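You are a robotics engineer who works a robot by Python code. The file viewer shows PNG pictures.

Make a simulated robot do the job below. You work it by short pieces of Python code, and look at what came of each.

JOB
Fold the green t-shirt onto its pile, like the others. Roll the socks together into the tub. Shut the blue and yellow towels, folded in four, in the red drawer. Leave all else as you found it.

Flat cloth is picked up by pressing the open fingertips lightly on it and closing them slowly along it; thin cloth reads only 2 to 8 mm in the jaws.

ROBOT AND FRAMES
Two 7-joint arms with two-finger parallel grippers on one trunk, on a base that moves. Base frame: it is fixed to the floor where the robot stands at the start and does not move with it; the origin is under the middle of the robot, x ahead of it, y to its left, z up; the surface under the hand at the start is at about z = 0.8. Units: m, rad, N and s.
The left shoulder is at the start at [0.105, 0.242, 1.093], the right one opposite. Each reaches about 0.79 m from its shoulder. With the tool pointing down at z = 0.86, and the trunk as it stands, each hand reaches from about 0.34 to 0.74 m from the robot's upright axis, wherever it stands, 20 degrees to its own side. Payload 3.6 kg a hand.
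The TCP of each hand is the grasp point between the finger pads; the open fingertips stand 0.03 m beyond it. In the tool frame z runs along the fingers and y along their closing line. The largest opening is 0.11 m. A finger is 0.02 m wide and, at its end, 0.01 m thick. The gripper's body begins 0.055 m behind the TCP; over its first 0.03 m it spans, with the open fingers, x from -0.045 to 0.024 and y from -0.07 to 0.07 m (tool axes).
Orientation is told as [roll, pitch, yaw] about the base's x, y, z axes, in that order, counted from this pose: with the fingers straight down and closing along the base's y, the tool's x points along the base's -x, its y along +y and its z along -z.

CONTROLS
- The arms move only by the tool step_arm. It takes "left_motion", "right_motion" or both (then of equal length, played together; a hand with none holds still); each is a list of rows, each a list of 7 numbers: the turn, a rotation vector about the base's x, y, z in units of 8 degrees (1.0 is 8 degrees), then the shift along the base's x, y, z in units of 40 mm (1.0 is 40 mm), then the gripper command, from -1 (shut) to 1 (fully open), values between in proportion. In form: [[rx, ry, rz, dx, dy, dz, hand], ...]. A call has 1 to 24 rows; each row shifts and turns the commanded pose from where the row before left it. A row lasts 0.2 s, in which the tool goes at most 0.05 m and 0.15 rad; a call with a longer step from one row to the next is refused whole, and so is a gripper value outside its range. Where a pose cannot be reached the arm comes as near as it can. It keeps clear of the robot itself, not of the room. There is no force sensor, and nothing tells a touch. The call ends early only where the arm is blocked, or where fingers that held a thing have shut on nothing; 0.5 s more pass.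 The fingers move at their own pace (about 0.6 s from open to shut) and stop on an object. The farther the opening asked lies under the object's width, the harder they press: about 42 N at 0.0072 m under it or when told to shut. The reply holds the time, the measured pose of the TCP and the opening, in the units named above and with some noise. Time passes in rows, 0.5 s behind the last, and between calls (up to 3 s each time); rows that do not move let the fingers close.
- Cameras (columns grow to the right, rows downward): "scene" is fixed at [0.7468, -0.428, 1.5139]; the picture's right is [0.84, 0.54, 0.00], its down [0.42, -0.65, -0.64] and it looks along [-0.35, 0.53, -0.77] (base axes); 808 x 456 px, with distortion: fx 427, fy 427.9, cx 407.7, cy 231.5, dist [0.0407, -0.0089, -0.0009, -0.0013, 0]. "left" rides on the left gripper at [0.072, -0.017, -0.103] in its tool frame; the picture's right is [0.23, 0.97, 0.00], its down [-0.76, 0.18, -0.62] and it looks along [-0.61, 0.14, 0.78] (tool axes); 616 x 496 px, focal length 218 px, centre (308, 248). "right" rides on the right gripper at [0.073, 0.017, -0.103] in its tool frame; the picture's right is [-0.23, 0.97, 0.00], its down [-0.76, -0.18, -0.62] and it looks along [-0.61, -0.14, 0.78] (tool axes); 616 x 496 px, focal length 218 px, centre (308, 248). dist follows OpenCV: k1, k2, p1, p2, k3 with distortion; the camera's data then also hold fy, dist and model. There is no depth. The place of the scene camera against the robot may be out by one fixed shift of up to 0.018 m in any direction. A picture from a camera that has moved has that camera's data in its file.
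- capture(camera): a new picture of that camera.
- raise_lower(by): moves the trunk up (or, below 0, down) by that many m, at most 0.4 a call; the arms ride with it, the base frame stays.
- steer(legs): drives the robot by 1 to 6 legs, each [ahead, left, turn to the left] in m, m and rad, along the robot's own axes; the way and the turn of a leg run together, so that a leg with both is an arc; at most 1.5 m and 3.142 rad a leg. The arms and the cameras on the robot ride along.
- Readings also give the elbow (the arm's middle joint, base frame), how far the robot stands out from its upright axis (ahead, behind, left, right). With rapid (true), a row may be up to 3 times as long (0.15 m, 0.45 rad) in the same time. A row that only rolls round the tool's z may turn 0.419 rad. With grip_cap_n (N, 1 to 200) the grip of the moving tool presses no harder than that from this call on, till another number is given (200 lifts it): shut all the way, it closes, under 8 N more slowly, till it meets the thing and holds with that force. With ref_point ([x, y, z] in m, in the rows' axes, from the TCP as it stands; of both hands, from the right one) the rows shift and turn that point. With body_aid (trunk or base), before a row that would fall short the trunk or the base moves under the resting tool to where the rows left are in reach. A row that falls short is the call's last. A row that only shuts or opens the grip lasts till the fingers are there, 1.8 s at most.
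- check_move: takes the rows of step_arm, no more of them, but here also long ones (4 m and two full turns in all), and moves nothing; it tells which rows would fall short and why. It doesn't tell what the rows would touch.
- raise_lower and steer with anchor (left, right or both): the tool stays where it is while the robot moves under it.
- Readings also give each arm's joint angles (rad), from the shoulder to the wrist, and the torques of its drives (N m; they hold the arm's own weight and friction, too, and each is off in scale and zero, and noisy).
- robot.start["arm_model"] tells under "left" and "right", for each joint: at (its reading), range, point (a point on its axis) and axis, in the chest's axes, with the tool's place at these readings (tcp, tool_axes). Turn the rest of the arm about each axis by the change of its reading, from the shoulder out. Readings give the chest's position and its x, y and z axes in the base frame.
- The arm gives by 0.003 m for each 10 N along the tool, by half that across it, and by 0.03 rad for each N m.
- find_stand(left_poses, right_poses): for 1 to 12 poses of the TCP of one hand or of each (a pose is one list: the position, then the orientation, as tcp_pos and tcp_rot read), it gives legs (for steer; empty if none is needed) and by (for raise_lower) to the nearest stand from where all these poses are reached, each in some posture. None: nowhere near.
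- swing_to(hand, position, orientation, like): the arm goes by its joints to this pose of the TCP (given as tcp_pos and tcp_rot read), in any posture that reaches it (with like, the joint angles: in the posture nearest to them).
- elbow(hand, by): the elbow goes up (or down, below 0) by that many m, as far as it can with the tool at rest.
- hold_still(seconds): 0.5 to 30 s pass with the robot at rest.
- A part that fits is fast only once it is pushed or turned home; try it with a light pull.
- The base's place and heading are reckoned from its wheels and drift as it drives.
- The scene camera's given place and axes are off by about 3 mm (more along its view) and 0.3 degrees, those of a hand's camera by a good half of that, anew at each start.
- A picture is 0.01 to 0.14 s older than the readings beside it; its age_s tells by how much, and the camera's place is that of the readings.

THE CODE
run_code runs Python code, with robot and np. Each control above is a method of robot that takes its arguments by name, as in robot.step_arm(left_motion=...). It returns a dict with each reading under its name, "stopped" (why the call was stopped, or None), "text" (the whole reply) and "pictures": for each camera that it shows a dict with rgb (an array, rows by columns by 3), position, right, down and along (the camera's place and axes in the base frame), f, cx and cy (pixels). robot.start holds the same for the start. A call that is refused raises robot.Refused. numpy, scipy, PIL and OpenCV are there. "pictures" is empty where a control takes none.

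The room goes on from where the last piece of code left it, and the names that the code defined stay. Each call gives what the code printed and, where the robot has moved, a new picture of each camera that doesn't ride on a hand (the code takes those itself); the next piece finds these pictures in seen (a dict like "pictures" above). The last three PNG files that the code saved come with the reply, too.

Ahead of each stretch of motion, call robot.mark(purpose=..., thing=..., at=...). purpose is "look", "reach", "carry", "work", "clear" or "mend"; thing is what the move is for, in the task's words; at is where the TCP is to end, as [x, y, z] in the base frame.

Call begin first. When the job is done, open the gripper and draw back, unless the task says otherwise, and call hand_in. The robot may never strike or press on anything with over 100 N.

Request:
begin()

```text
The code runs in /workdir/runs/start0.
time: 0.0
left_tcp_pos: [0.3974, 0.0973, 1.0005]
left_tcp_rot: [0.007, 0.002, 0.0]
left_width: 0.11
left_joint angles: [2.231, 0.56, -1.672, 2.138, 2.505, -1.808, 2.11]
left_joint torques: [10.42, 0.83, 6.84, -1.47, -0.06, 0.03, -0.2]
left_elbow: [0.362, 0.383, 1.204]
right_tcp_pos: [0.3712, -0.1864, 0.9904]
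right_tcp_rot: [0.002, -0.005, 0.0]
right_width: 0.11
right_joint angles: [1.887, 0.883, -1.299, 2.36, -2.084, 2.203, -2.414]
right_joint torques: [10.93, -0.31, 5.86, -1.68, 0.19, 0.04, -0.02]
right_elbow: [0.3239, -0.465, 1.1171]
trunk travel left (down, up): [-0.211, 0.552]
robot x, y, heading: [-0.0033, 0.0011, 0.004]
stands out: [0.46, 0.27, 0.44, 0.53]
chest position: [0.0865, -0.0002, 1.0975]
chest axes: [[0.9709, 0.0, -0.2395], [0.0, 1.0, 0.0001], [0.2395, 0.0, 0.9709]]
at 0 s; pictures: scene
```

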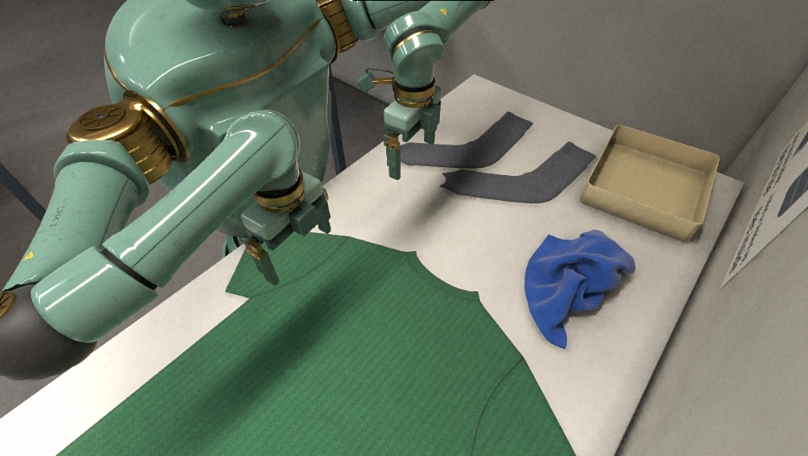

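```python
from PIL import Image
import json
print(robot.start.keys())
print(robot.start['arm_model'])
for c in ['left','right','scene']:
    r=robot.capture(camera=c)
    p=r['pictures'][c]
    print({k:v for k,v in p.items() if k!='rgb'})
    Image.fromarray(p['rgb']).resize((p['rgb'].shape[1]*2,p['rgb'].shape[0]*2),Image.LANCZOS).save(f'{c}.png')
print(r['text'])
```

```text
dict_keys(['stopped', 'text', 'time', 'left_tcp_pos', 'left_tcp_rot', 'left_width', 'left_joint angles', 'left_joint torques', 'left_elbow', 'right_tcp_pos', 'right_tcp_rot', 'right_width', 'right_joint angles', 'right_joint torques', 'right_elbow', 'trunk travel left (down, up)', 'robot x, y, heading', 'stands out', 'chest position', 'chest axes', 'pictures', 'arm_model'])
{'left': {'at': [2.23123, 0.5606, -1.67255, 2.13838, 2.50385, -1.80764, 2.1101], 'range': [[-1.15192, 2.96706], [-0.40143, 2.56563], [-2.56563, 2.56563], [0.03491, 2.51327], [-2.86234, 2.86234], [-2.86234, 2.86234], [-3.00197, 3.00197]], 'point': [[0.0193, 0.1737, 0.0001], [0.0193, 0.2418, 0.0001], [0.0819, 0.2915, 0.0488], [0.2419, 0.3831, 0.1695], [0.27, 0.2911, 0.1794], [0.2789, 0.096, 0.165], [0.292, 0.0965, 0.1116]], 'axis': [[0.0, -1.0, 0.0], [-0.614, 0.0, 0.7893], [-0.6685, -0.5317, -0.5199], [0.5681, 0.0861, -0.8184], [-0.0453, 0.9963, 0.0733], [-0.8415, 0.4408, 0.3123], [-0.2379, -0.0077, 0.9713]], 'slides': [False, False, False, False, False, False, False], 'tcp': [0.3241, 0.0975, -0.0195], 'tool_axes': [[-0.9713, 0.0, -0.2379], [-0.0018, 1.0, 0.0075], [0.2379, 0.0077, -0.9713]]}, 'right': {'at': [1.88653, 0.88401, -1.29783, 2.35899, -2.08445, 2.20313, -2.41362], 'range': [[-1.15192, 2.96706], [-0.40143, 2.56563], [-2.56563, 2.56563], [0.03491, 2.51327], [-2.86234, 2.86234], [-2.86234, 2.86234], [-3.00197, 3.00197]],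 'point': [[0.0193, -0.1736, 0.0002], [0.0193, -0.2417, 0.0002], [0.0757, -0.314, 0.0186], [0.2255, -0.4651, 0.0759], [0.2519, -0.3782, 0.1089], [0.2544, -0.1865, 0.1488], [0.2679, -0.1864, 0.0955]], 'axis': [[0.0, -1.0, 0.0], [0.311, -0.0001, -0.9504], [0.6026, -0.7733, 0.1973], [-0.4977, -0.1709, 0.8504], [0.0126, 0.9789, 0.2041], [-0.4361, 0.647, -0.6255], [0.246, 0.0018, -0.9693]], 'slides': [False, False, False, False, False, False, False], 'tcp': [0.3011, -0.1861, -0.0353], 'tool_axes': [[-0.9693, -0.0007, -0.246], [-0.0011, 1.0, 0.0016], [0.246, 0.0018, -0.9693]]}}
{'position': array([0.3255, 0.0795, 1.105 ]), 'right': array([-0.2257,  0.9741,  0.0082]), 'down': array([0.7635, 0.1716, 0.6226]), 'along': array([ 0.6051,  0.1468, -0.7825]), 'f': 217.8, 'cx': 308.0, 'cy': 248.0, 'age_s': 0.03}
{'position': array([ 0.297 , -0.1695,  1.0929]), 'right': array([0.2282, 0.9736, 0.003 ]), 'down': array([ 0.7579, -0.1797,  0.6271]), 'along': array([ 0.6111, -0.1408, -0.7789]), 'f': 217.8, 'cx': 308.0, 'cy': 248.0, 'age_s': 0.037}
{'position': array([ 0.7468, -0.428 ,  1.5139]), 'right': array([0.8387, 0.5447, 0.    ]), 'down': array([ 0.4199, -0.6466, -0.6369]), 'along': array([-0.3469,  0.5341, -0.7709]), 'f': 427.0, 'cx': 407.7, 'cy': 231.5, 'fy': 427.9, 'dist': array([ 0.0407, -0.0089, -0.0009, -0.0013,  0.    ]), 'model': 'radial', 'age_s': 0.065}
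taken
at 0 s; pictures: left.png, right.png, scene.png
```

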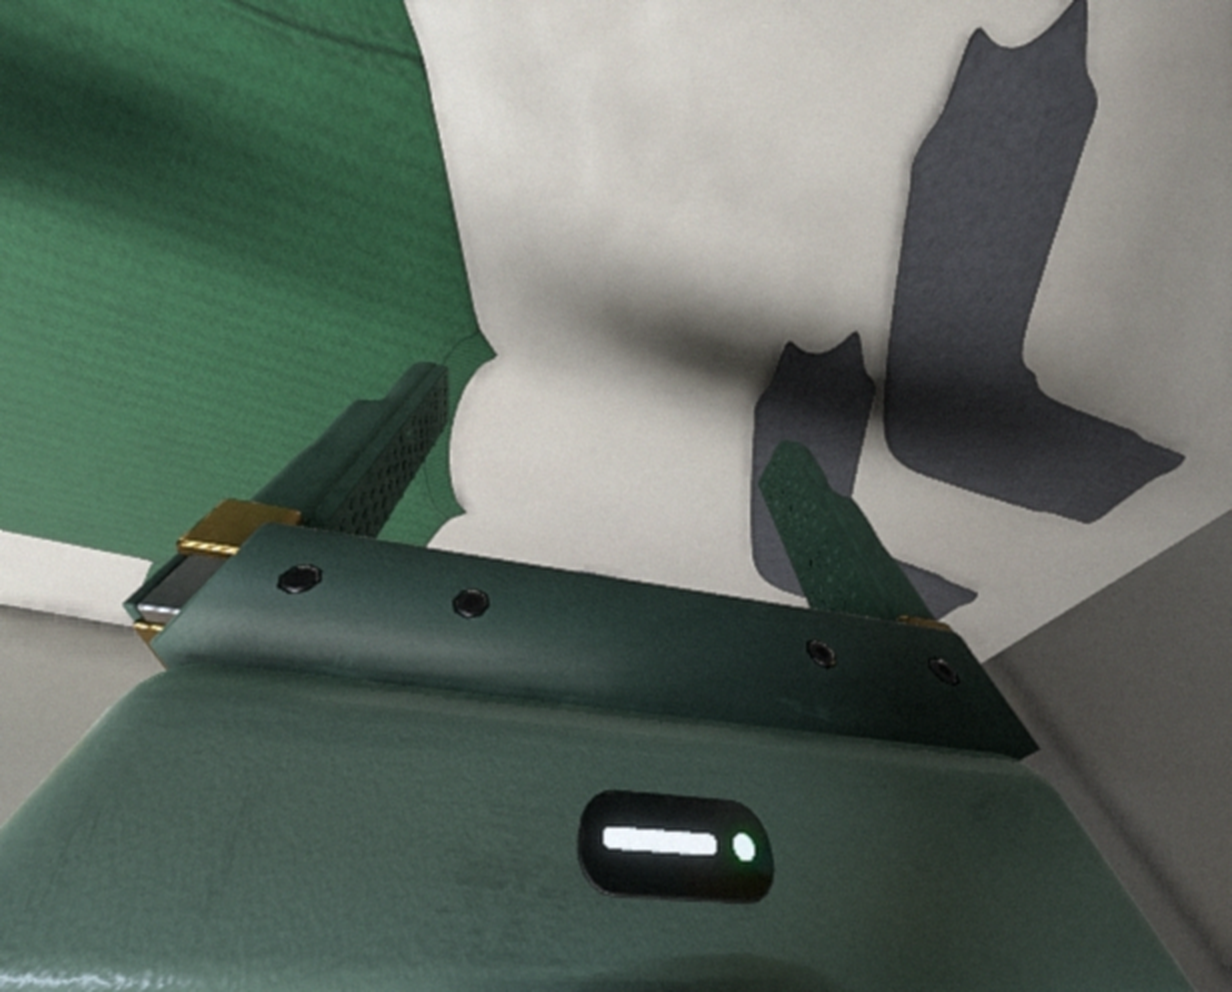

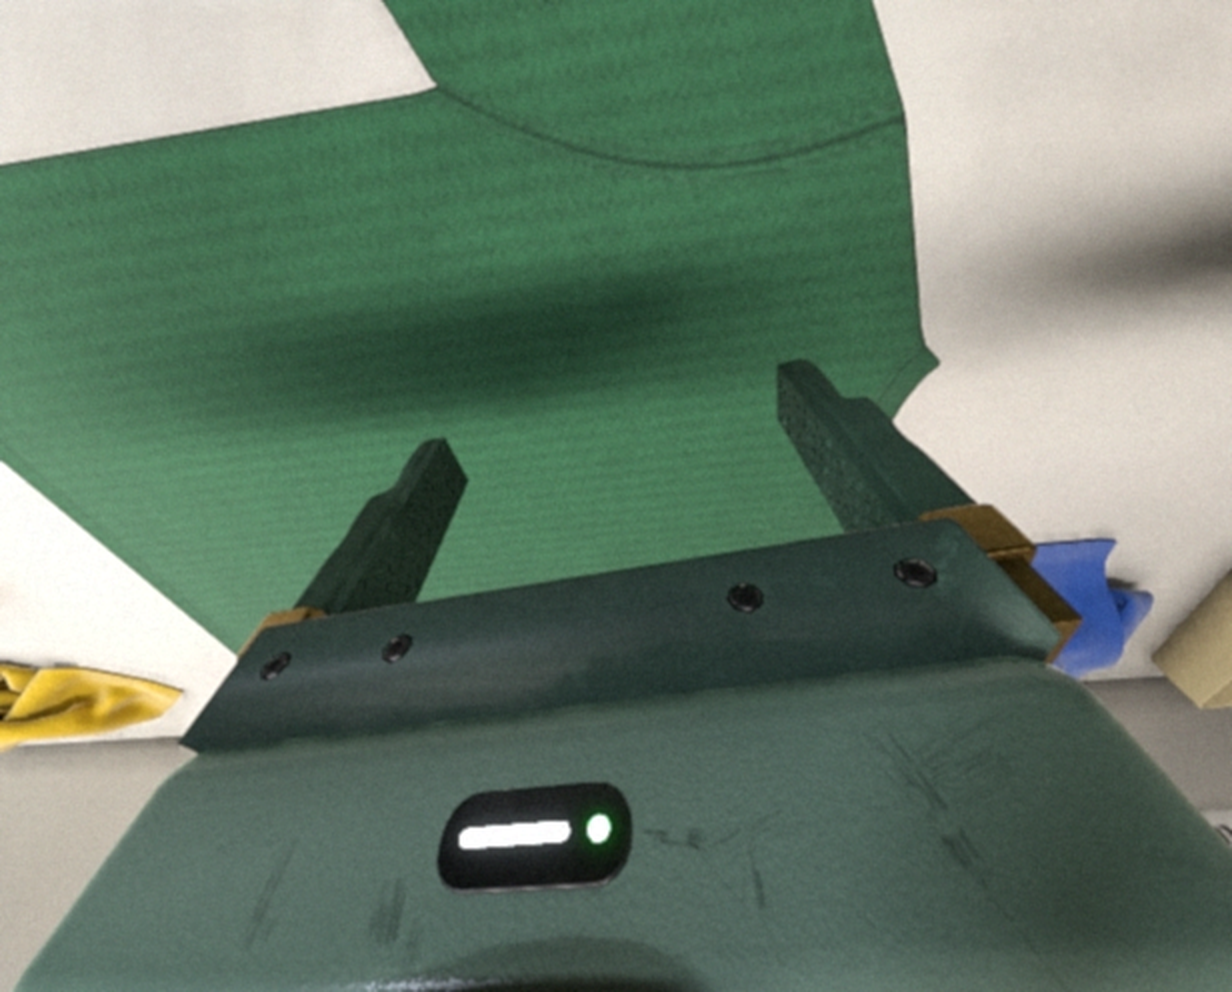

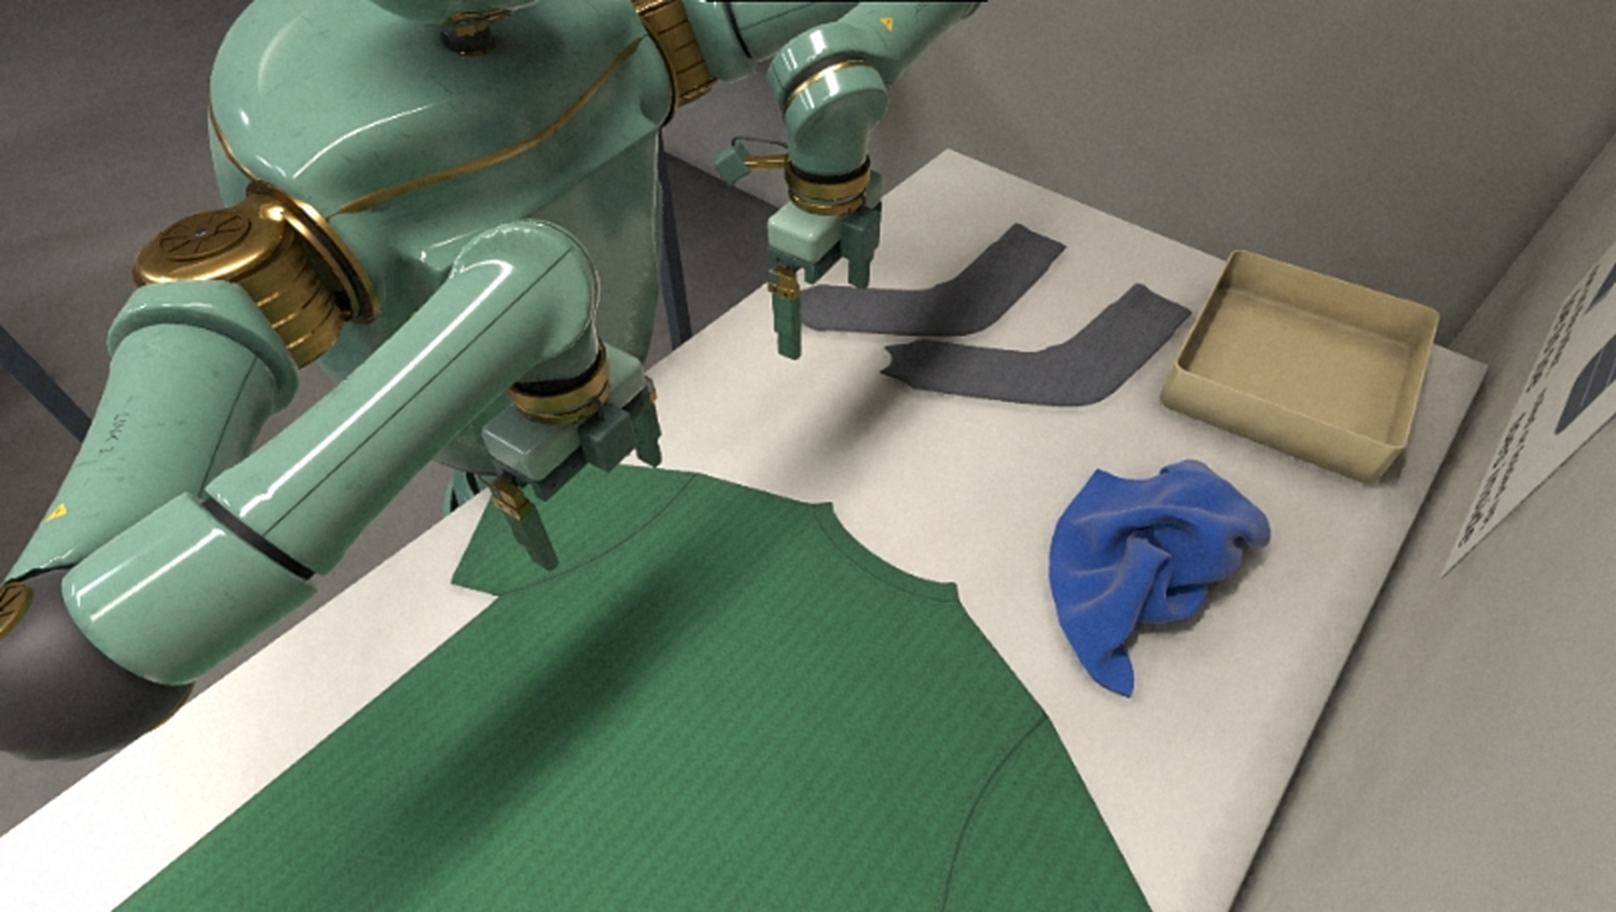

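```python
import cv2
from scipy.spatial.transform import Rotation as R
def cap(c):
    return robot.capture(camera=c)['pictures'][c]
def proj(p,P):
    P=np.asarray(P,float); d=P-p['position']
    z=d@p['along']; x=(d@p['right'])/z; y=(d@p['down'])/z
    if 'dist' in p:
        k1,k2,p1,p2,k3=p['dist']; r2=x*x+y*y; s=1+k1*r2+k2*r2*r2+k3*r2**3
        x,y=x*s+2*p1*x*y+p2*(r2+2*x*x), y*s+p1*(r2+2*y*y)+2*p2*x*y
        z=np.where(r2>2.0,-1,z)
    return np.stack([p['f']*x+p['cx'],p.get('fy',p['f'])*y+p['cy'],z],-1)
def ray(p,u,v):
    x=(u-p['cx'])/p['f']; y=(v-p['cy'])/p.get('fy',p['f'])
    if 'dist' in p:
        K=np.array([[p['f'],0,p['cx']],[0,p['fy'],p['cy']],[0,0,1]])
        x,y=cv2.undistortPoints(np.array([[[u,v]]],float),K,np.array(p['dist']))[0,0]
    d=p['along']+x*p['right']+y*p['down']
    return d/np.linalg.norm(d)
def bp(p,u,v,z=0.8):
    d=ray(p,u,v); return p['position']+d*(z-p['position'][2])/d[2]
def tri(obs):
    A=np.zeros((3,3)); b=np.zeros(3)
    for p,u,v in obs:
        d=ray(p,u,v); M=np.eye(3)-np.outer(d,d); A+=M; b+=M@p['position']
    X=np.linalg.solve(A,b)
    return X,[float(np.linalg.norm(np.cross(ray(p,u,v),X-p['position']))) for p,u,v in obs]
def ortho(p,xr=(0.1,1.1),yr=(-1.0,0.8),z=0.8,res=0.0015,grid=0.1,name=None):
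    # image: up=+x, left=+y
    xs=np.arange(xr[1],xr[0],-res); ys=np.arange(yr[1],yr[0],-res)
    X,Y=np.meshgrid(xs,ys,indexing='ij')
    q=proj(p,np.stack([X,Y,np.full_like(X,z)],-1))
    mu=np.where(q[...,2]>0.01,q[...,0],-10).astype(np.float32); mv=q[...,1].astype(np.float32)
    im=cv2.remap(p['rgb'],mu,mv,cv2.INTER_CUBIC)
    if grid:
        ov=im.copy()
        for x in np.arange(np.ceil(xr[0]/grid)*grid,xr[1],grid):
            r=int(round((xr[1]-x)/res)); cv2.line(ov,(0,r),(im.shape[1],r),(255,0,0),1); cv2.putText(im,f'{x:.2f}',(2,r-2),0,0.45,(255,0,255),1);cv2.putText(ov,f'{x:.2f}',(2,r-2),0,0.45,(255,0,255),1)
        for y in np.arange(np.ceil(yr[0]/grid)*grid,yr[1],grid):
            c=int(round((yr[1]-y)/res)); cv2.line(ov,(c,0),(c,im.shape[0]),(255,0,0),1); cv2.putText(im,f'{y:.2f}',(c+2,12),0,0.45,(255,0,255),1);cv2.putText(ov,f'{y:.2f}',(c+2,12),0,0.45,(255,0,255),1)
        im=cv2.addWeighted(im,0.65,ov,0.35,0)
    if name: Image.fromarray(im).save(name)
    return im
def save(p,name,s=2,flip=False):
    im=p['rgb'] if isinstance(p,dict) else p
    if flip: im=im[::-1,::-1]
    Image.fromarray(np.ascontiguousarray(im)).resize((int(im.shape[1]*s),int(im.shape[0]*s)),Image.LANCZOS).save(name)
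S0,L0,R0=cap('scene'),cap('left'),cap('right')
ortho(S0,name='a.png');ortho(L0,name='b.png');ortho(R0,name='c.png',yr=(-1.4,0.4))
print(tri([(S0,832/2,503/2),(L0,497/2,355/2),(R0,940/2,361/2)]))
print(tri([(S0,497/2,596/2),(R0,437/2,87/2)]))
print(tri([(S0,957/2,583/2),(L0,467/2,513/2)]))
print(tri([(S0,1066/2,245/2),(L0,1088/2,521/2)]))
print(tri([(S0,1020/2,223/2),(L0,1185/2,457/2)]))
print(tri([(S0,881/2,373/2),(L0,790/2,342/2)]))
```

```text
(array([0.46374679, 0.02816149, 0.79432475]), [0.006851611294118876, 0.006911323118215356, 0.0016129992256115793])
(array([ 0.26072969, -0.24257174,  0.80802099]), [0.005793170697191678, 0.00579317069719172])
(array([0.61933683, 0.01085704, 0.79703   ]), [0.0062412323869474534, 0.006241232386947507])
(array([0.49812094, 0.59482891, 0.78879782]), [0.002161413779156133, 0.0021614137791564187])
(array([0.41947638, 0.6186701 , 0.7829151 ]), [0.003741139359647992, 0.0037411393596479842])
(array([0.40665728, 0.23635334, 0.78274853]), [0.0037021006347395086, 0.003702100634739533])
at 0 s; pictures: a.png, b.png, c.png
```

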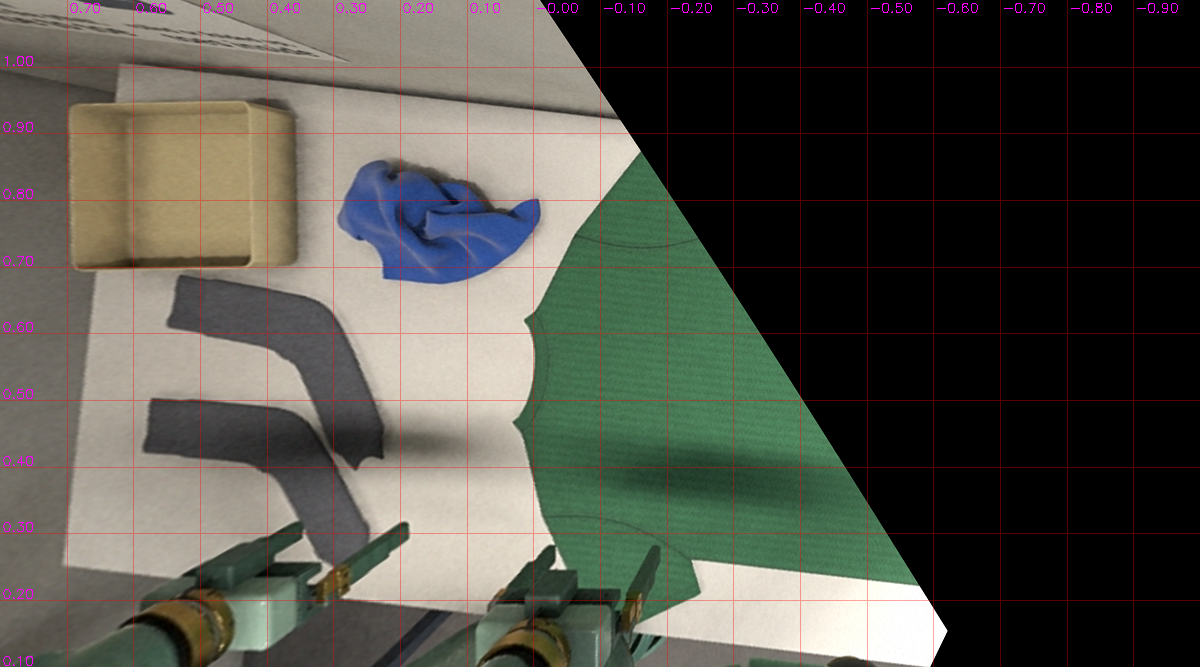

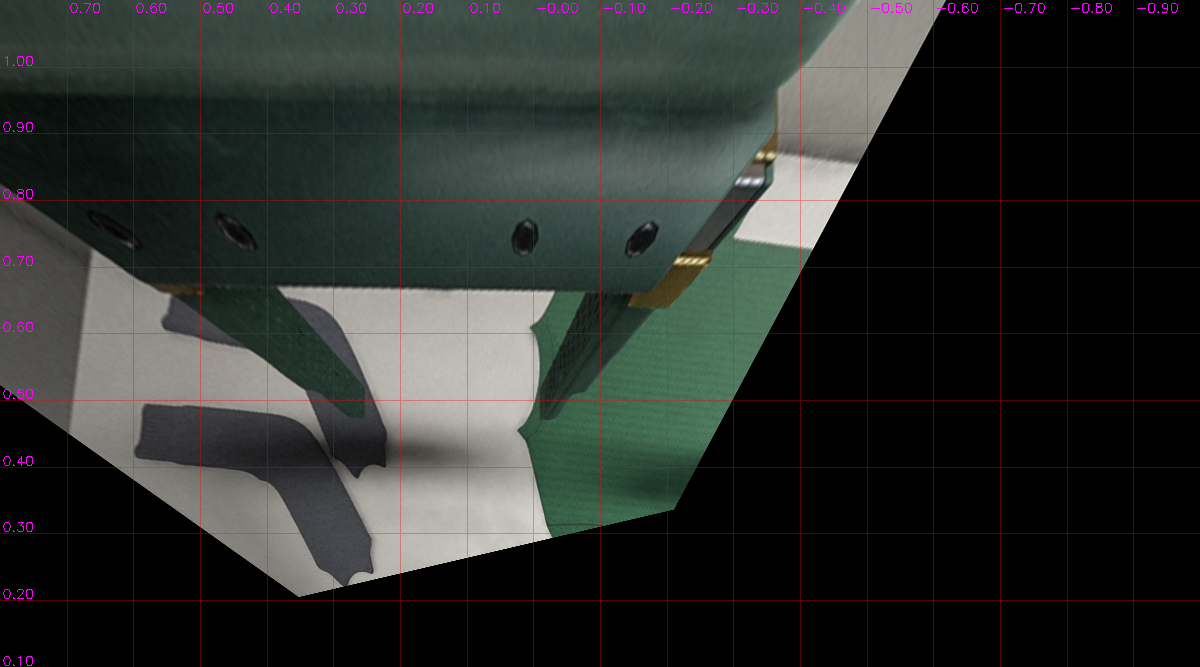

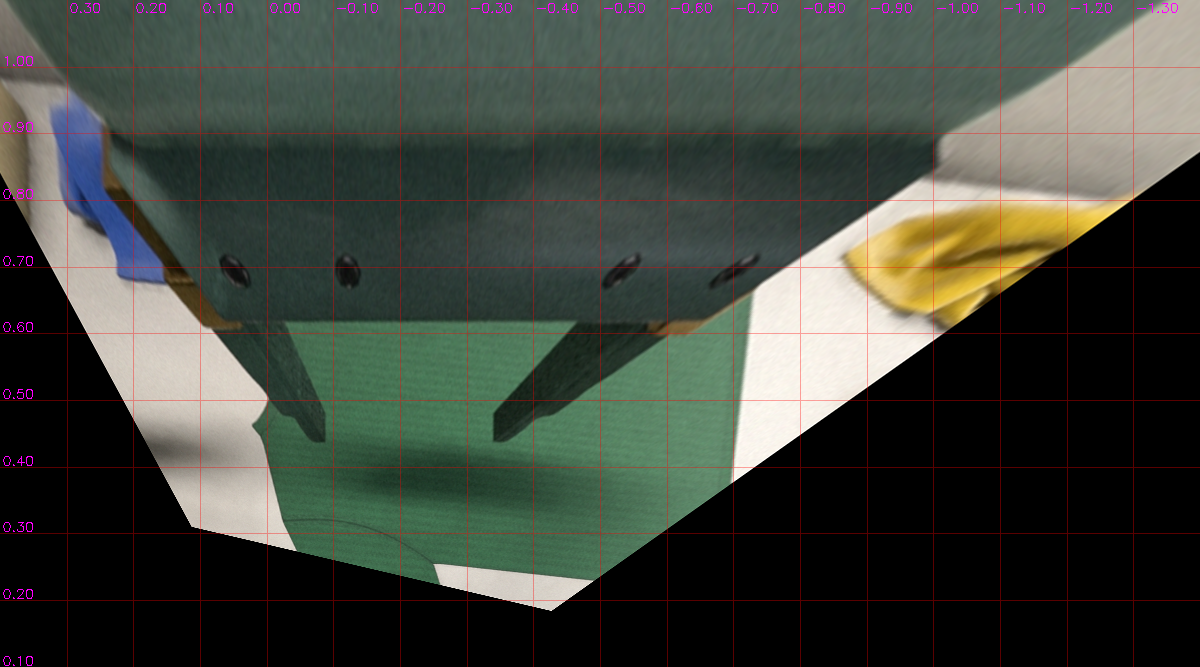

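```python
def planeview(p,O,U,V,ur,vr,res,name):
    us=np.arange(ur[0],ur[1],res); vs=np.arange(vr[1],vr[0],-res)
    A,B=np.meshgrid(us,vs)
    P=np.array(O)+A[...,None]*np.array(U)+B[...,None]*np.array(V)
    q=proj(p,P)
    im=cv2.remap(p['rgb'],np.where(q[...,2]>0.01,q[...,0],-10).astype(np.float32),q[...,1].astype(np.float32),cv2.INTER_CUBIC)
    Image.fromarray(im).save(name); return im
def avg(c,n=8):
    ps=[cap(c) for _ in range(n)]
    p=dict(ps[-1]); p['rgb']=np.mean([q['rgb'].astype(float) for q in ps],0).round().astype(np.uint8); return p
S0=avg('scene')
planeview(S0,[0.945,0,0],[-0.113,-0.994,0],[0,0,1],(-0.9,0.0),(0.75,1.3),0.001,'a.png');
print(robot.capture(camera='scene')['text'])
```

```text
taken
at 0 s; pictures: a.png
```

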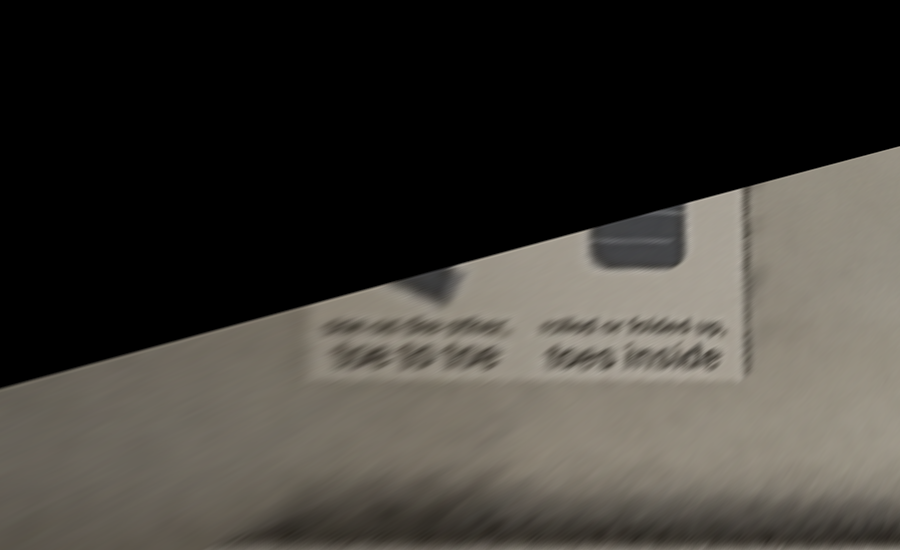

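```python
RREF=np.diag([-1.,1,-1])
ST={}
def upd(r):
    for k,v in r.items():
        if k not in('pictures',): ST[k]=v
    return r
upd(robot.start)
GR={'left':1.0,'right':1.0}
def E(r,p,y): return R.from_euler('xyz',[r,p,y],degrees=True)
def pose(h): return np.array(ST[h+'_tcp_pos'],float),R.from_euler('xyz',ST[h+'_tcp_rot'])
def w2g(w): return float(np.clip(w/0.11*2-1,-1,1))
def show(full=False):
    for h in('left','right'):
        print(h,np.round(ST[h+'_tcp_pos'],4),np.round(np.degrees(ST[h+'_tcp_rot']),1),'w',ST[h+'_width'],'elb',ST[h+'_elbow'])
        if full: print('   q',ST[h+'_joint angles'],'tau',ST[h+'_joint torques'])
    print('t',ST['time'],'base',ST['robot x, y, heading'],'chest',ST['chest position'],'stopped',ST['stopped'])
def plan(tg,v=0.04,w=0.12,start=None):
    # tg: dict hand -> list of waypoints (pos,rot,grip[,nrows]); same count for both hands
    hs=list(tg); K=len(tg[hs[0]])
    cur={h:(start[h] if start else (*pose(h),GR[h])) for h in hs}
    rows={h:[] for h in hs}
    for k in range(K):
        nx={}; n=1
        for h in hs:
            wp=tg[h][k]; p0,r0,g0=cur[h]
            p1=p0 if wp[0] is None else np.array(wp[0],float); r1=r0 if wp[1] is None else wp[1]; g1=g0 if wp[2] is None else wp[2]
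            nx[h]=(p1,r1,g1)
            if len(wp)>3 and wp[3]: n=max(n,wp[3],int(np.ceil(np.linalg.norm(p1-p0)/0.049)),int(np.ceil((r1*r0.inv()).magnitude()/0.147)))
            else: n=max(n,int(np.ceil(np.linalg.norm(p1-p0)/v-1e-6)),int(np.ceil((r1*r0.inv()).magnitude()/w-1e-6)))
        for h in hs:
            p0,r0,g0=cur[h]; p1,r1,g1=nx[h]
            rv=(r1*r0.inv()).as_rotvec()/n/np.radians(8); dp=(p1-p0)/n/0.04
            for i in range(n): rows[h].append([*map(float,rv),*map(float,dp),float(np.clip(g0+(g1-g0)*(i+1)/n,-1,1))])
            cur[h]=nx[h]
    return rows
def play(rows,**kw):
    n=len(next(iter(rows.values()))); nc=int(np.ceil(n/24)); sz=int(np.ceil(n/nc))
    for i in range(0,n,sz):
        r=robot.step_arm(**{h+'_motion':rows[h][i:i+sz] for h in rows},**kw); upd(r)
        for h in rows: GR[h]=rows[h][min(n,i+sz)-1][6]
        if r['stopped']:
            print('STOPPED',r['stopped']); print(r['text']); return False
    return True
def go(left=None,right=None,v=0.04,w=0.12,**kw):
    tg={}
    if left is not None: tg['left']=left
    if right is not None: tg['right']=right
    return play(plan(tg,v,w),**kw)
def chk(left=None,right=None,v=0.04,w=0.12):
    tg={}
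    if left is not None: tg['left']=left
    if right is not None: tg['right']=right
    rows=plan(tg,v,w)
    n=len(next(iter(rows.values())))
    while n>24:
        v*=1.3;w*=1.3; rows=plan({h:[wp[:3] for wp in tg[h]] for h in tg},v,w); n=len(next(iter(rows.values())))
    r=robot.check_move(**{h+'_motion':rows[h] for h in rows}); print(n,r['text']); return r
chk(right=[([0.42,-0.40,1.2],E(0,-35,-55),1)])
chk(right=[([0.42,-0.40,1.2],E(0,-40,-80),1)])
chk(left=[([0.50,0.12,1.13],E(0,-55,0),1)]);
```

```text
10 every row is in reach
13 right hand would fall short: row 12, 13 (row 12: joint 1, 6 at its end (1 is at the shoulder); short by 0.015 m and 0.07 rad; another posture of the arm reaches the last pose; with body_aid the robot looks for a place from which the rows are in reach)
9 every row is in reach
at 0 s; pictures: scene
```

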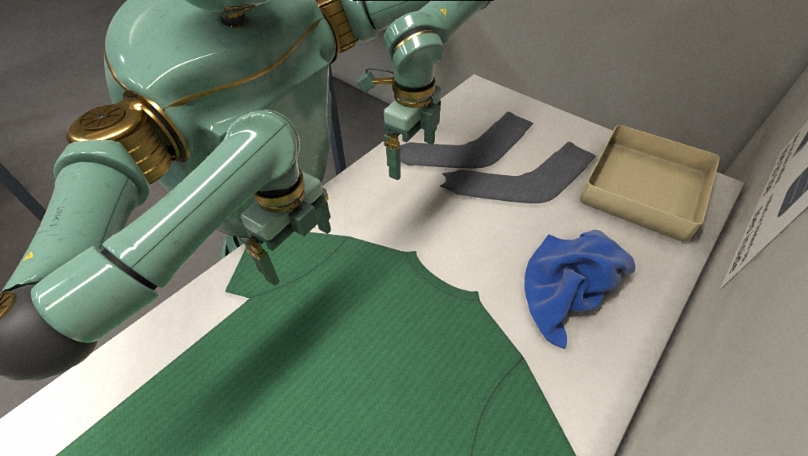

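```python
robot.mark(purpose='look',thing='the pile, the red drawer and the sheet on the wall',at=[0.42,-0.40,1.2])
go(left=[([0.50,0.12,1.13],E(0,-55,0),1)],right=[([0.42,-0.40,1.2],E(0,-38,-58),1)])
show(True)
L1,R1=avg('left',4),avg('right',4)
save(L1,'a.png',2,True);save(R1,'b.png',2,True)
```

```text
left [0.5001 0.1206 1.1291] [  0.3 -54.9  -0.2] w 0.11 elb [0.3271, 0.409, 1.2388]
   q [2.4, 0.656, -1.613, 2.278, 1.784, -1.899, 2.238] tau [9.12, -0.24, 6.33, -2.05, -0.85, -0.41, -0.11]
right [ 0.4214 -0.4007  1.2   ] [  0.1 -37.9 -57.9] w 0.11 elb [0.185, -0.5059, 1.2412]
   q [2.964, 1.091, -2.005, 2.035, -2.829, 2.848, -2.752] tau [7.32, -8.05, 5.11, -3.32, -0.43, -0.51, 0.04]
t 2.6 base [-0.0033, 0.0011, 0.004] chest [0.0863, -0.0002, 1.0978] stopped None
at 3 s; pictures: scene, a.png, b.png
```

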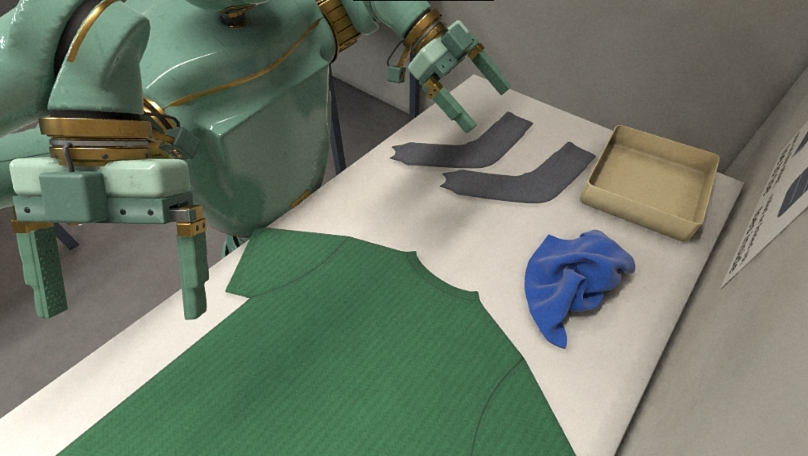

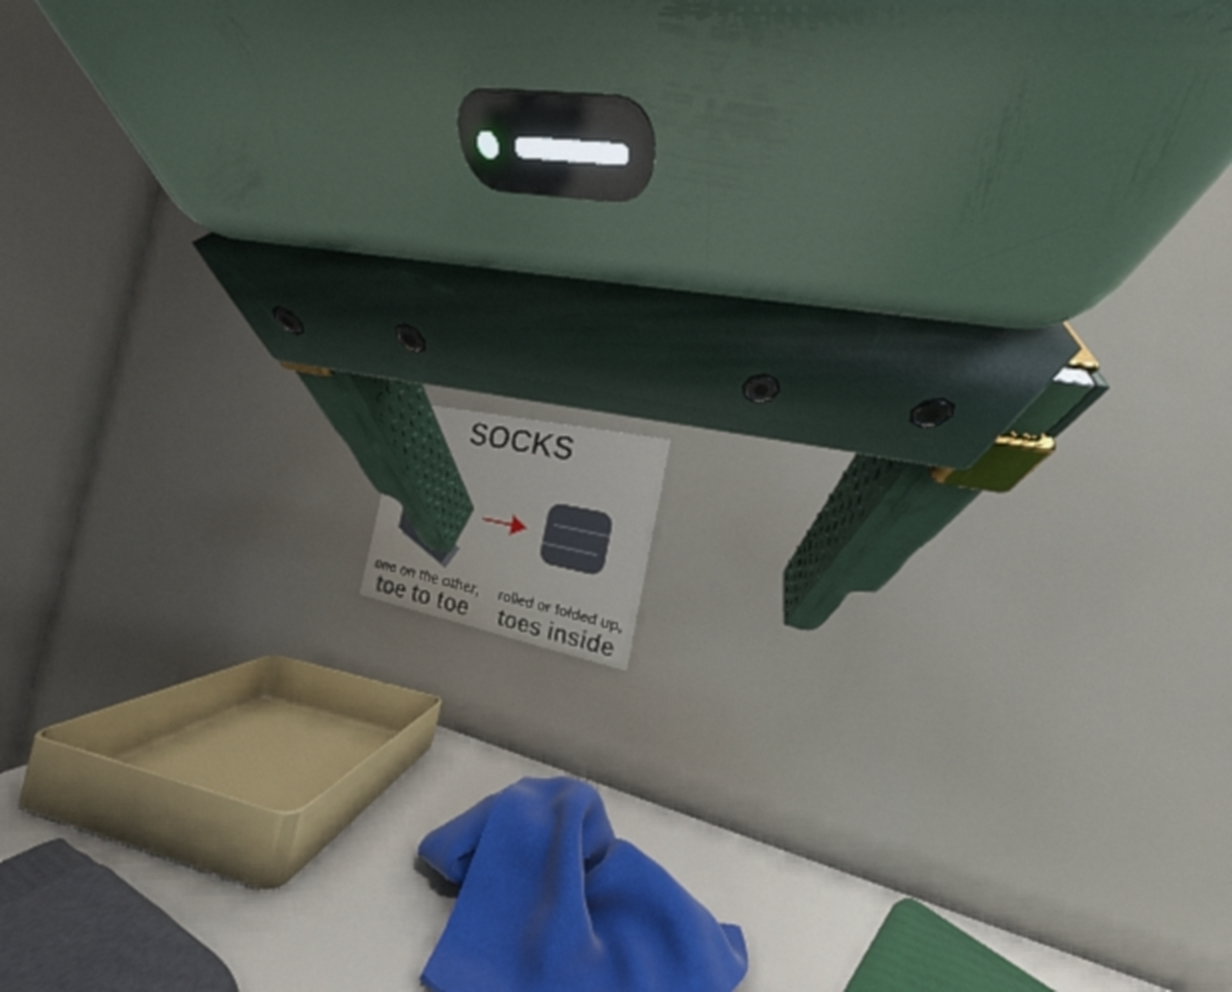

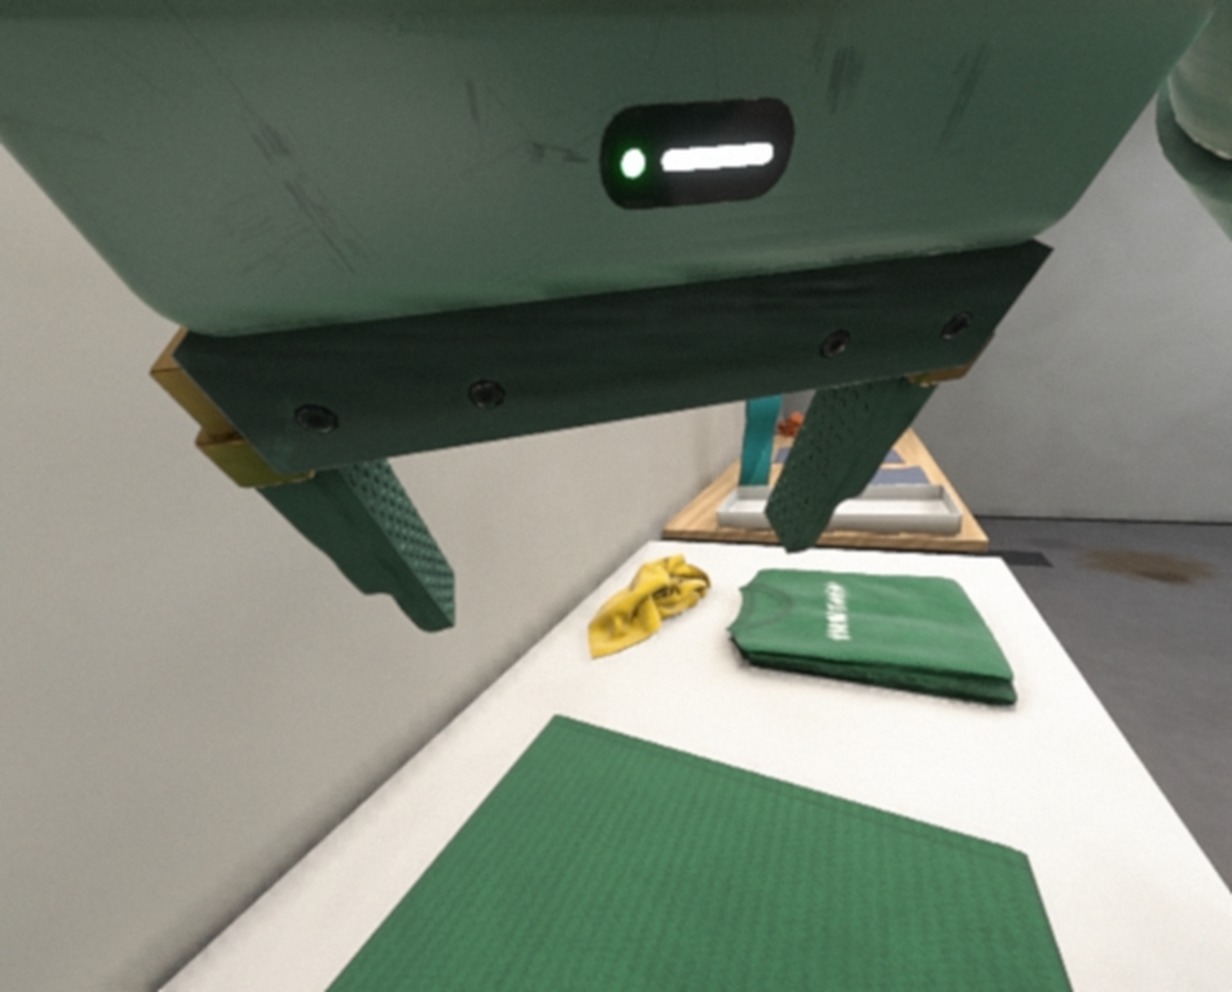

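```python
R1=avg('right',10); S1=avg('scene',8)
ortho(R1,xr=(-0.2,1.0),yr=(-1.7,-0.2),z=0.795,name='a.png');
im=R1['rgb'][::-1,::-1][180:370,280:530]; save(im,'b.png',5)
ortho(S1,z=0.795,yr=(-0.7,0.8),xr=(0.0,1.1),name='c.png');
```

```text
at 3 s; pictures: a.png, b.png, c.png
```

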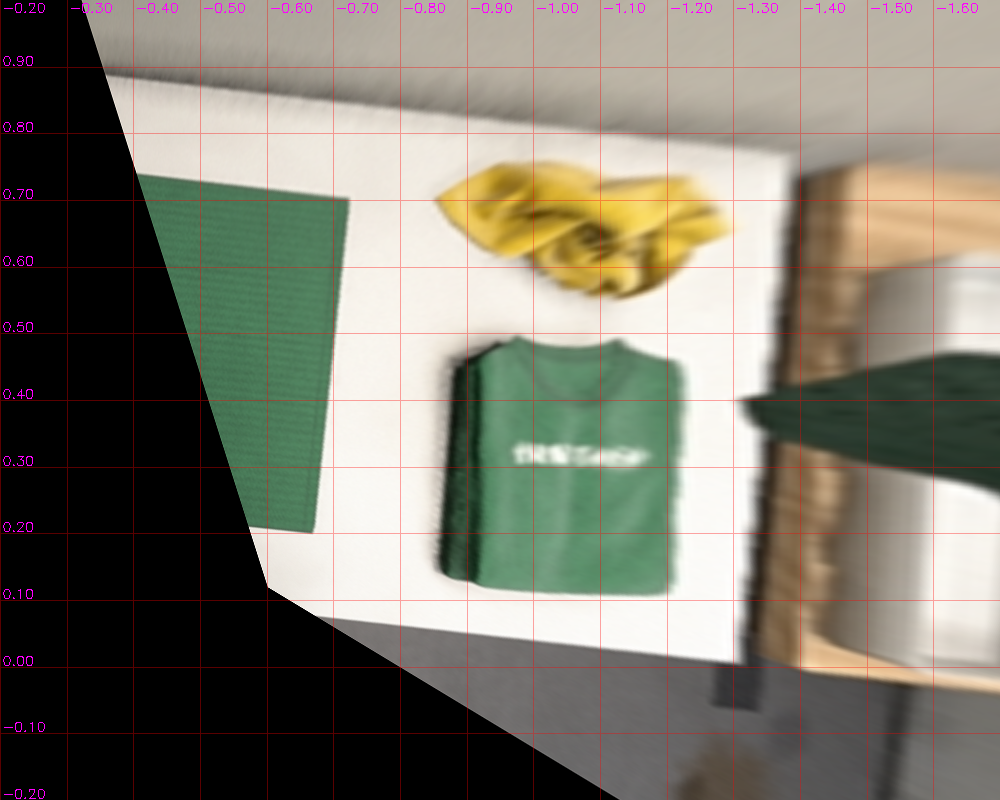

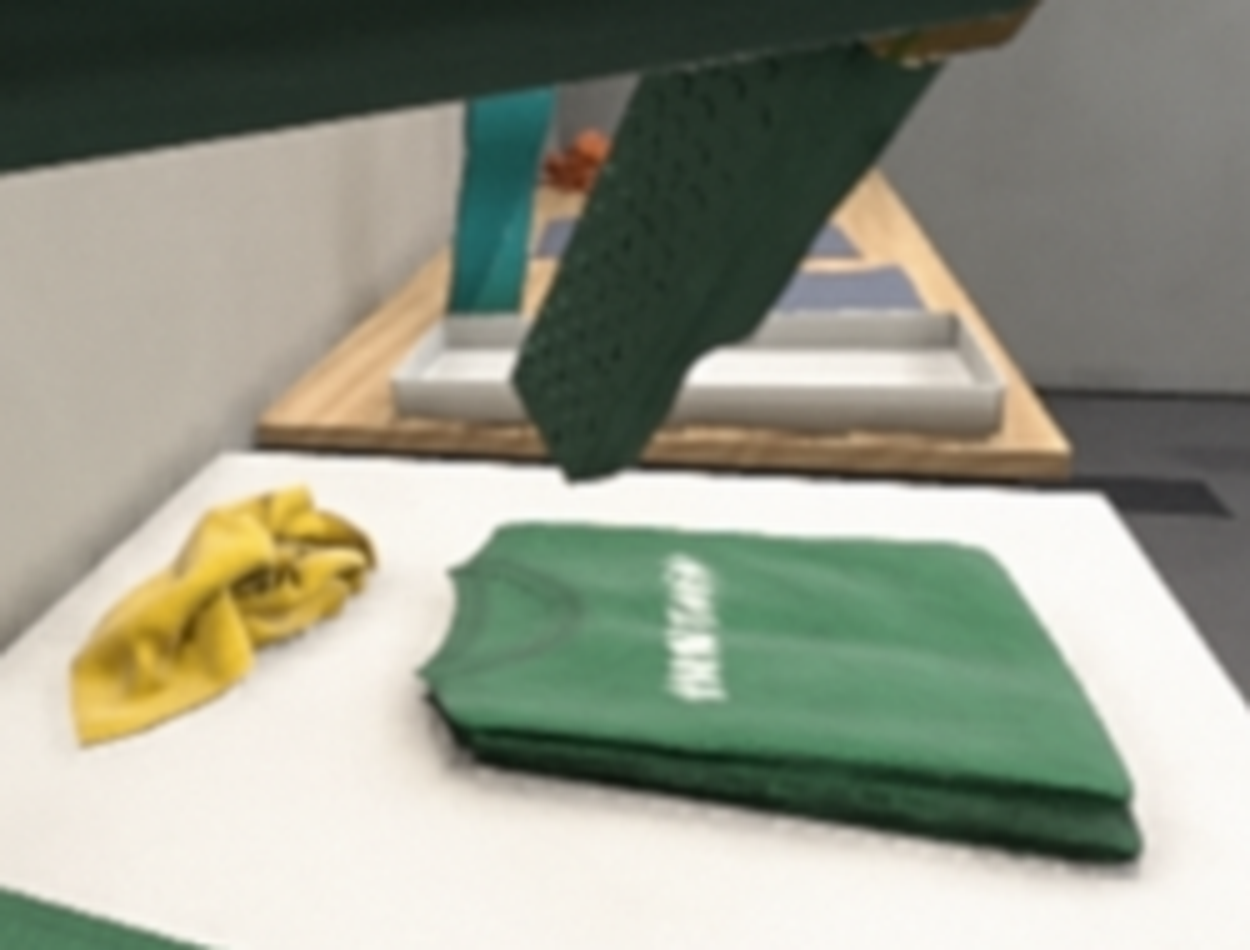

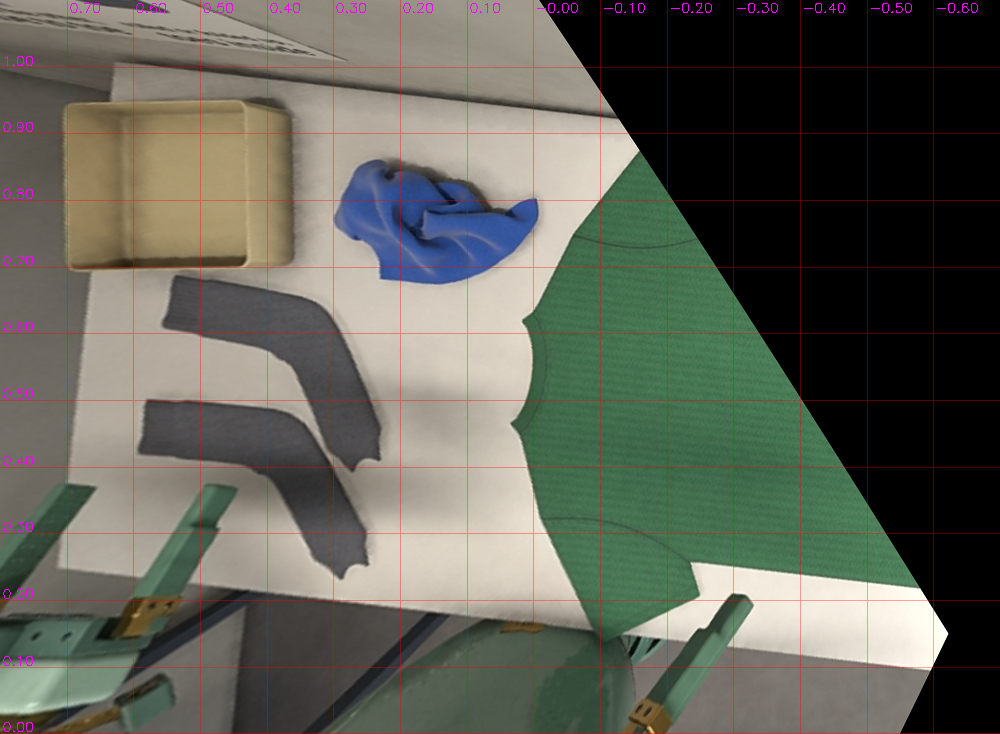

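```python
from scipy.optimize import least_squares
TH=-0.119
Rt=R.from_euler('z',TH)
def T2B(p): return Rt.apply(np.array(p,float))
def B2T(p): return Rt.inv().apply(np.array(p,float))
def fl(u,v,s=2): return (615-((u+0.5)/s-0.5),495-((v+0.5)/s-0.5))   # pixel in flipped, scaled picture -> raw
def un(u,v,s=2): return ((u+0.5)/s-0.5,(v+0.5)/s-0.5)
np.set_printoptions(precision=4,suppress=True,linewidth=160)
print('collar L0/R0',tri([(L0,*un(497,355)),(R0,*un(940,361))]))
print('shoulder L0/R0',tri([(L0,*un(420,58)),(R0,*un(905,118))]))
print('yellow tip R0/R1',tri([(R0,*un(184,691)),(R1,*fl(592,658))]))
print('blue corner R0/L1',tri([(R0,*un(1116,540)),(L1,*fl(421,977))]))
for n,p,uv in [('hem far',R1,fl(555,714)),('hem near',R1,fl(1027,852)),('armpit',R0,un(437,87)),('shoulder',R0,un(905,118)),('collar',R0,un(940,361)),('collar2',L0,un(467,513)),('far sleeve tip',L1,fl(908,898)),('far armpit',L0,un(150,562)),
   ('table far right',R1,fl(648,541)),('table near right',R1,fl(1001,558)),('table near',R1,fl(1231,893)),('table far',R1,fl(160,990)),('table far L',L1,fl(1175,991)),('table far L',L1,fl(445,727)),('pile near left base',R1,fl(1015,704)),('pile far left base',R1,fl(750,665))]:
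    print(n,B2T(bp(p,*uv,z=0.798)))
for n,uv in [('pile top near left',fl(1013,680)),('pile top near right',fl(955,578)),('pile top far right',fl(760,570)),('pile top far left',fl(745,651)),('collar l',fl(728,629)),('collar r',fl(739,588))]:
    print(n,B2T(bp(R1,*uv,z=0.83)),B2T(bp(R1,*uv,z=0.84)))
for n,uv in [('sleeve tip',(255,228)),('sleeve low',(225.5,291)),('armpit',(248,297.5)),('collar',(416,251)),('collar2',(478,291)),('shoulder',(348,237)),('shoulder far',(523,358))]:
    print('scene',n,B2T(bp(S1,*uv,z=0.798)))
AM=robot.start['arm_model']
def fk(h,q):
    m=AM[h]; Rm=np.eye(3); t=np.zeros(3); pts=[]
    for i in range(7):
        a=np.array(m['axis'][i]); p=np.array(m['point'][i]); pts.append(Rm@p+t)
        Ri=R.from_rotvec(a/np.linalg.norm(a)*(q[i]-m['at'][i])).as_matrix()
        t=t+Rm@(p-Ri@p); Rm=Rm@Ri
    return Rm@np.array(m['tcp'])+t, Rm@np.array(m['tool_axes']).T, pts
def chest(): return np.array(ST['chest position']),np.array(ST['chest axes']).T
for h in('left','right'):
    c,C=chest(); p,Rm,pts=fk(h,ST[h+'_joint angles']); print(h,c+C@p,np.degrees(R.from_matrix(C@Rm@RREF.T).as_euler('xyz')))
    print([np.linalg.norm(pts[i+1]-pts[i]).round(3) for i in range(6)],np.linalg.norm(p-pts[5]))
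```

```text
collar L0/R0 (array([0.4591, 0.024 , 0.7977]), [0.002971930678628648, 0.0029719306786286045])
shoulder L0/R0 (array([ 0.3161, -0.022 ,  0.7987]), [0.004017038533236805, 0.004017038533236821])
yellow tip R0/R1 (array([ 0.6883, -0.8198,  0.8191]), [0.00389922120420602, 0.0038992212042062457])
blue corner R0/L1 (array([0.6703, 0.212 , 0.8075]), [0.004252662590121788, 0.004252662590121698])
hem far [ 0.7807 -0.6315  0.798 ]
hem near [ 0.278  -0.6385  0.798 ]
armpit [ 0.2828 -0.2178  0.798 ]
shoulder [0.3205 0.0159 0.798 ]
collar [0.4562 0.0789 0.798 ]
collar2 [0.6071 0.0792 0.798 ]
far sleeve tip [ 0.9054 -0.0944  0.798 ]
far armpit [ 0.7794 -0.2126  0.798 ]
table far right [ 0.9234 -1.272   0.798 ]
table near right [ 0.1624 -1.2862  0.798 ]
table near [ 0.1576 -0.6564  0.798 ]
table far [ 0.9191 -0.2509  0.798 ]
table far L [ 0.9092 -0.312   0.798 ]
table far L [0.9158 0.4738 0.798 ]
pile near left base [ 0.2414 -0.8379  0.798 ]
pile far left base [ 0.5492 -0.8183  0.798 ]
pile top near left [ 0.245  -0.8391  0.83  ] [ 0.2489 -0.8245  0.84  ]
pile top near right [ 0.2612 -1.1104  0.83  ] [ 0.2647 -1.0891  0.84  ]
pile top far right [ 0.5817 -1.0799  0.83  ] [ 0.5773 -1.0593  0.84  ]
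pile top far left [ 0.5518 -0.806   0.83  ] [ 0.5481 -0.7922  0.84  ]
collar l [ 0.5896 -0.8556  0.83  ] [ 0.585  -0.8405  0.84  ]
collar r [ 0.6044 -0.9955  0.83  ] [ 0.5994 -0.977   0.84  ]
scene sleeve tip [ 0.1522 -0.0873  0.798 ]
scene sleeve low [ 0.2384 -0.2224  0.798 ]
scene armpit [ 0.2835 -0.2039  0.798 ]
scene collar [0.4608 0.0884 0.798 ]
scene collar2 [0.615  0.0904 0.798 ]
scene shoulder [0.3248 0.024  0.798 ]
scene shoulder far [0.7505 0.0275 0.798 ]
left [0.4991 0.1204 1.1297] [  0.359  -54.886   -0.2409]
[np.float64(0.068), np.float64(0.094), np.float64(0.22), np.float64(0.097), np.float64(0.196), np.float64(0.055)] 0.1899619437146532
right [ 0.4202 -0.4004  1.2009] [  0.1929 -37.9241 -57.9029]
[np.float64(0.068), np.float64(0.094), np.float64(0.22), np.float64(0.097), np.float64(0.196), np.float64(0.055)] 0.18993120070945613
at 3 s; pictures: none, as the robot has not moved
```

```python
def TP(u,v,z,r=0,p=0,y=0):
    return T2B([u,v,z]), Rt*E(r,p,y)
def P6(pr): return [*map(float,pr[0]),*map(float,pr[1].as_euler('xyz'))]
def fs(Ls=None,Rs=None):
    kw={}
    if Ls: kw['left_poses']=[P6(x) for x in Ls]
    if Rs: kw['right_poses']=[P6(x) for x in Rs]
    r=robot.find_stand(**kw); print(r['text'][:400]); return r
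r=fs([TP(0.19,-0.129,0.828,0,0,25),TP(0.395,-0.129,0.97),TP(0.6,-0.129,0.84,0,10,-25)],[TP(0.293,-0.6,0.828),TP(0.395,-0.6,0.9),TP(0.497,-0.6,0.84,0,20,0)])
print({k:v for k,v in r.items() if k not in('pictures','text')})
r=fs([TP(0.87,-0.129,0.828,0,-30,-25),TP(0.665,-0.129,0.97,0,-30),TP(0.46,-0.129,0.84,0,-30,25)],[TP(0.767,-0.6,0.828,0,-30),TP(0.665,-0.6,0.9,0,-30),TP(0.563,-0.6,0.84,0,-30,0)])
r=fs([TP(0.87,-0.129,0.828,0,0,-25)],[TP(0.767,-0.6,0.828,0,0)])
r=fs([TP(0.87,0.25,0.828,0,0,0)])
r=fs([TP(0.80,0.25,0.828,0,0,0)])
r=fs([TP(0.75,0.25,0.828,0,0,0)])
```

```text
legs: None
by: None
{'stopped': None, 'legs': None, 'by': None}
legs: None
by: None
legs: None
by: None
legs: None
by: None
legs: [[0.0, 0.075, 0.0], [0.0, 0.0, -1.047]]
by: 0.0
legs: [[0.0, 0.075, 0.0], [0.0, 0.0, -1.047]]
by: 0.0
at 3 s; pictures: scene
```

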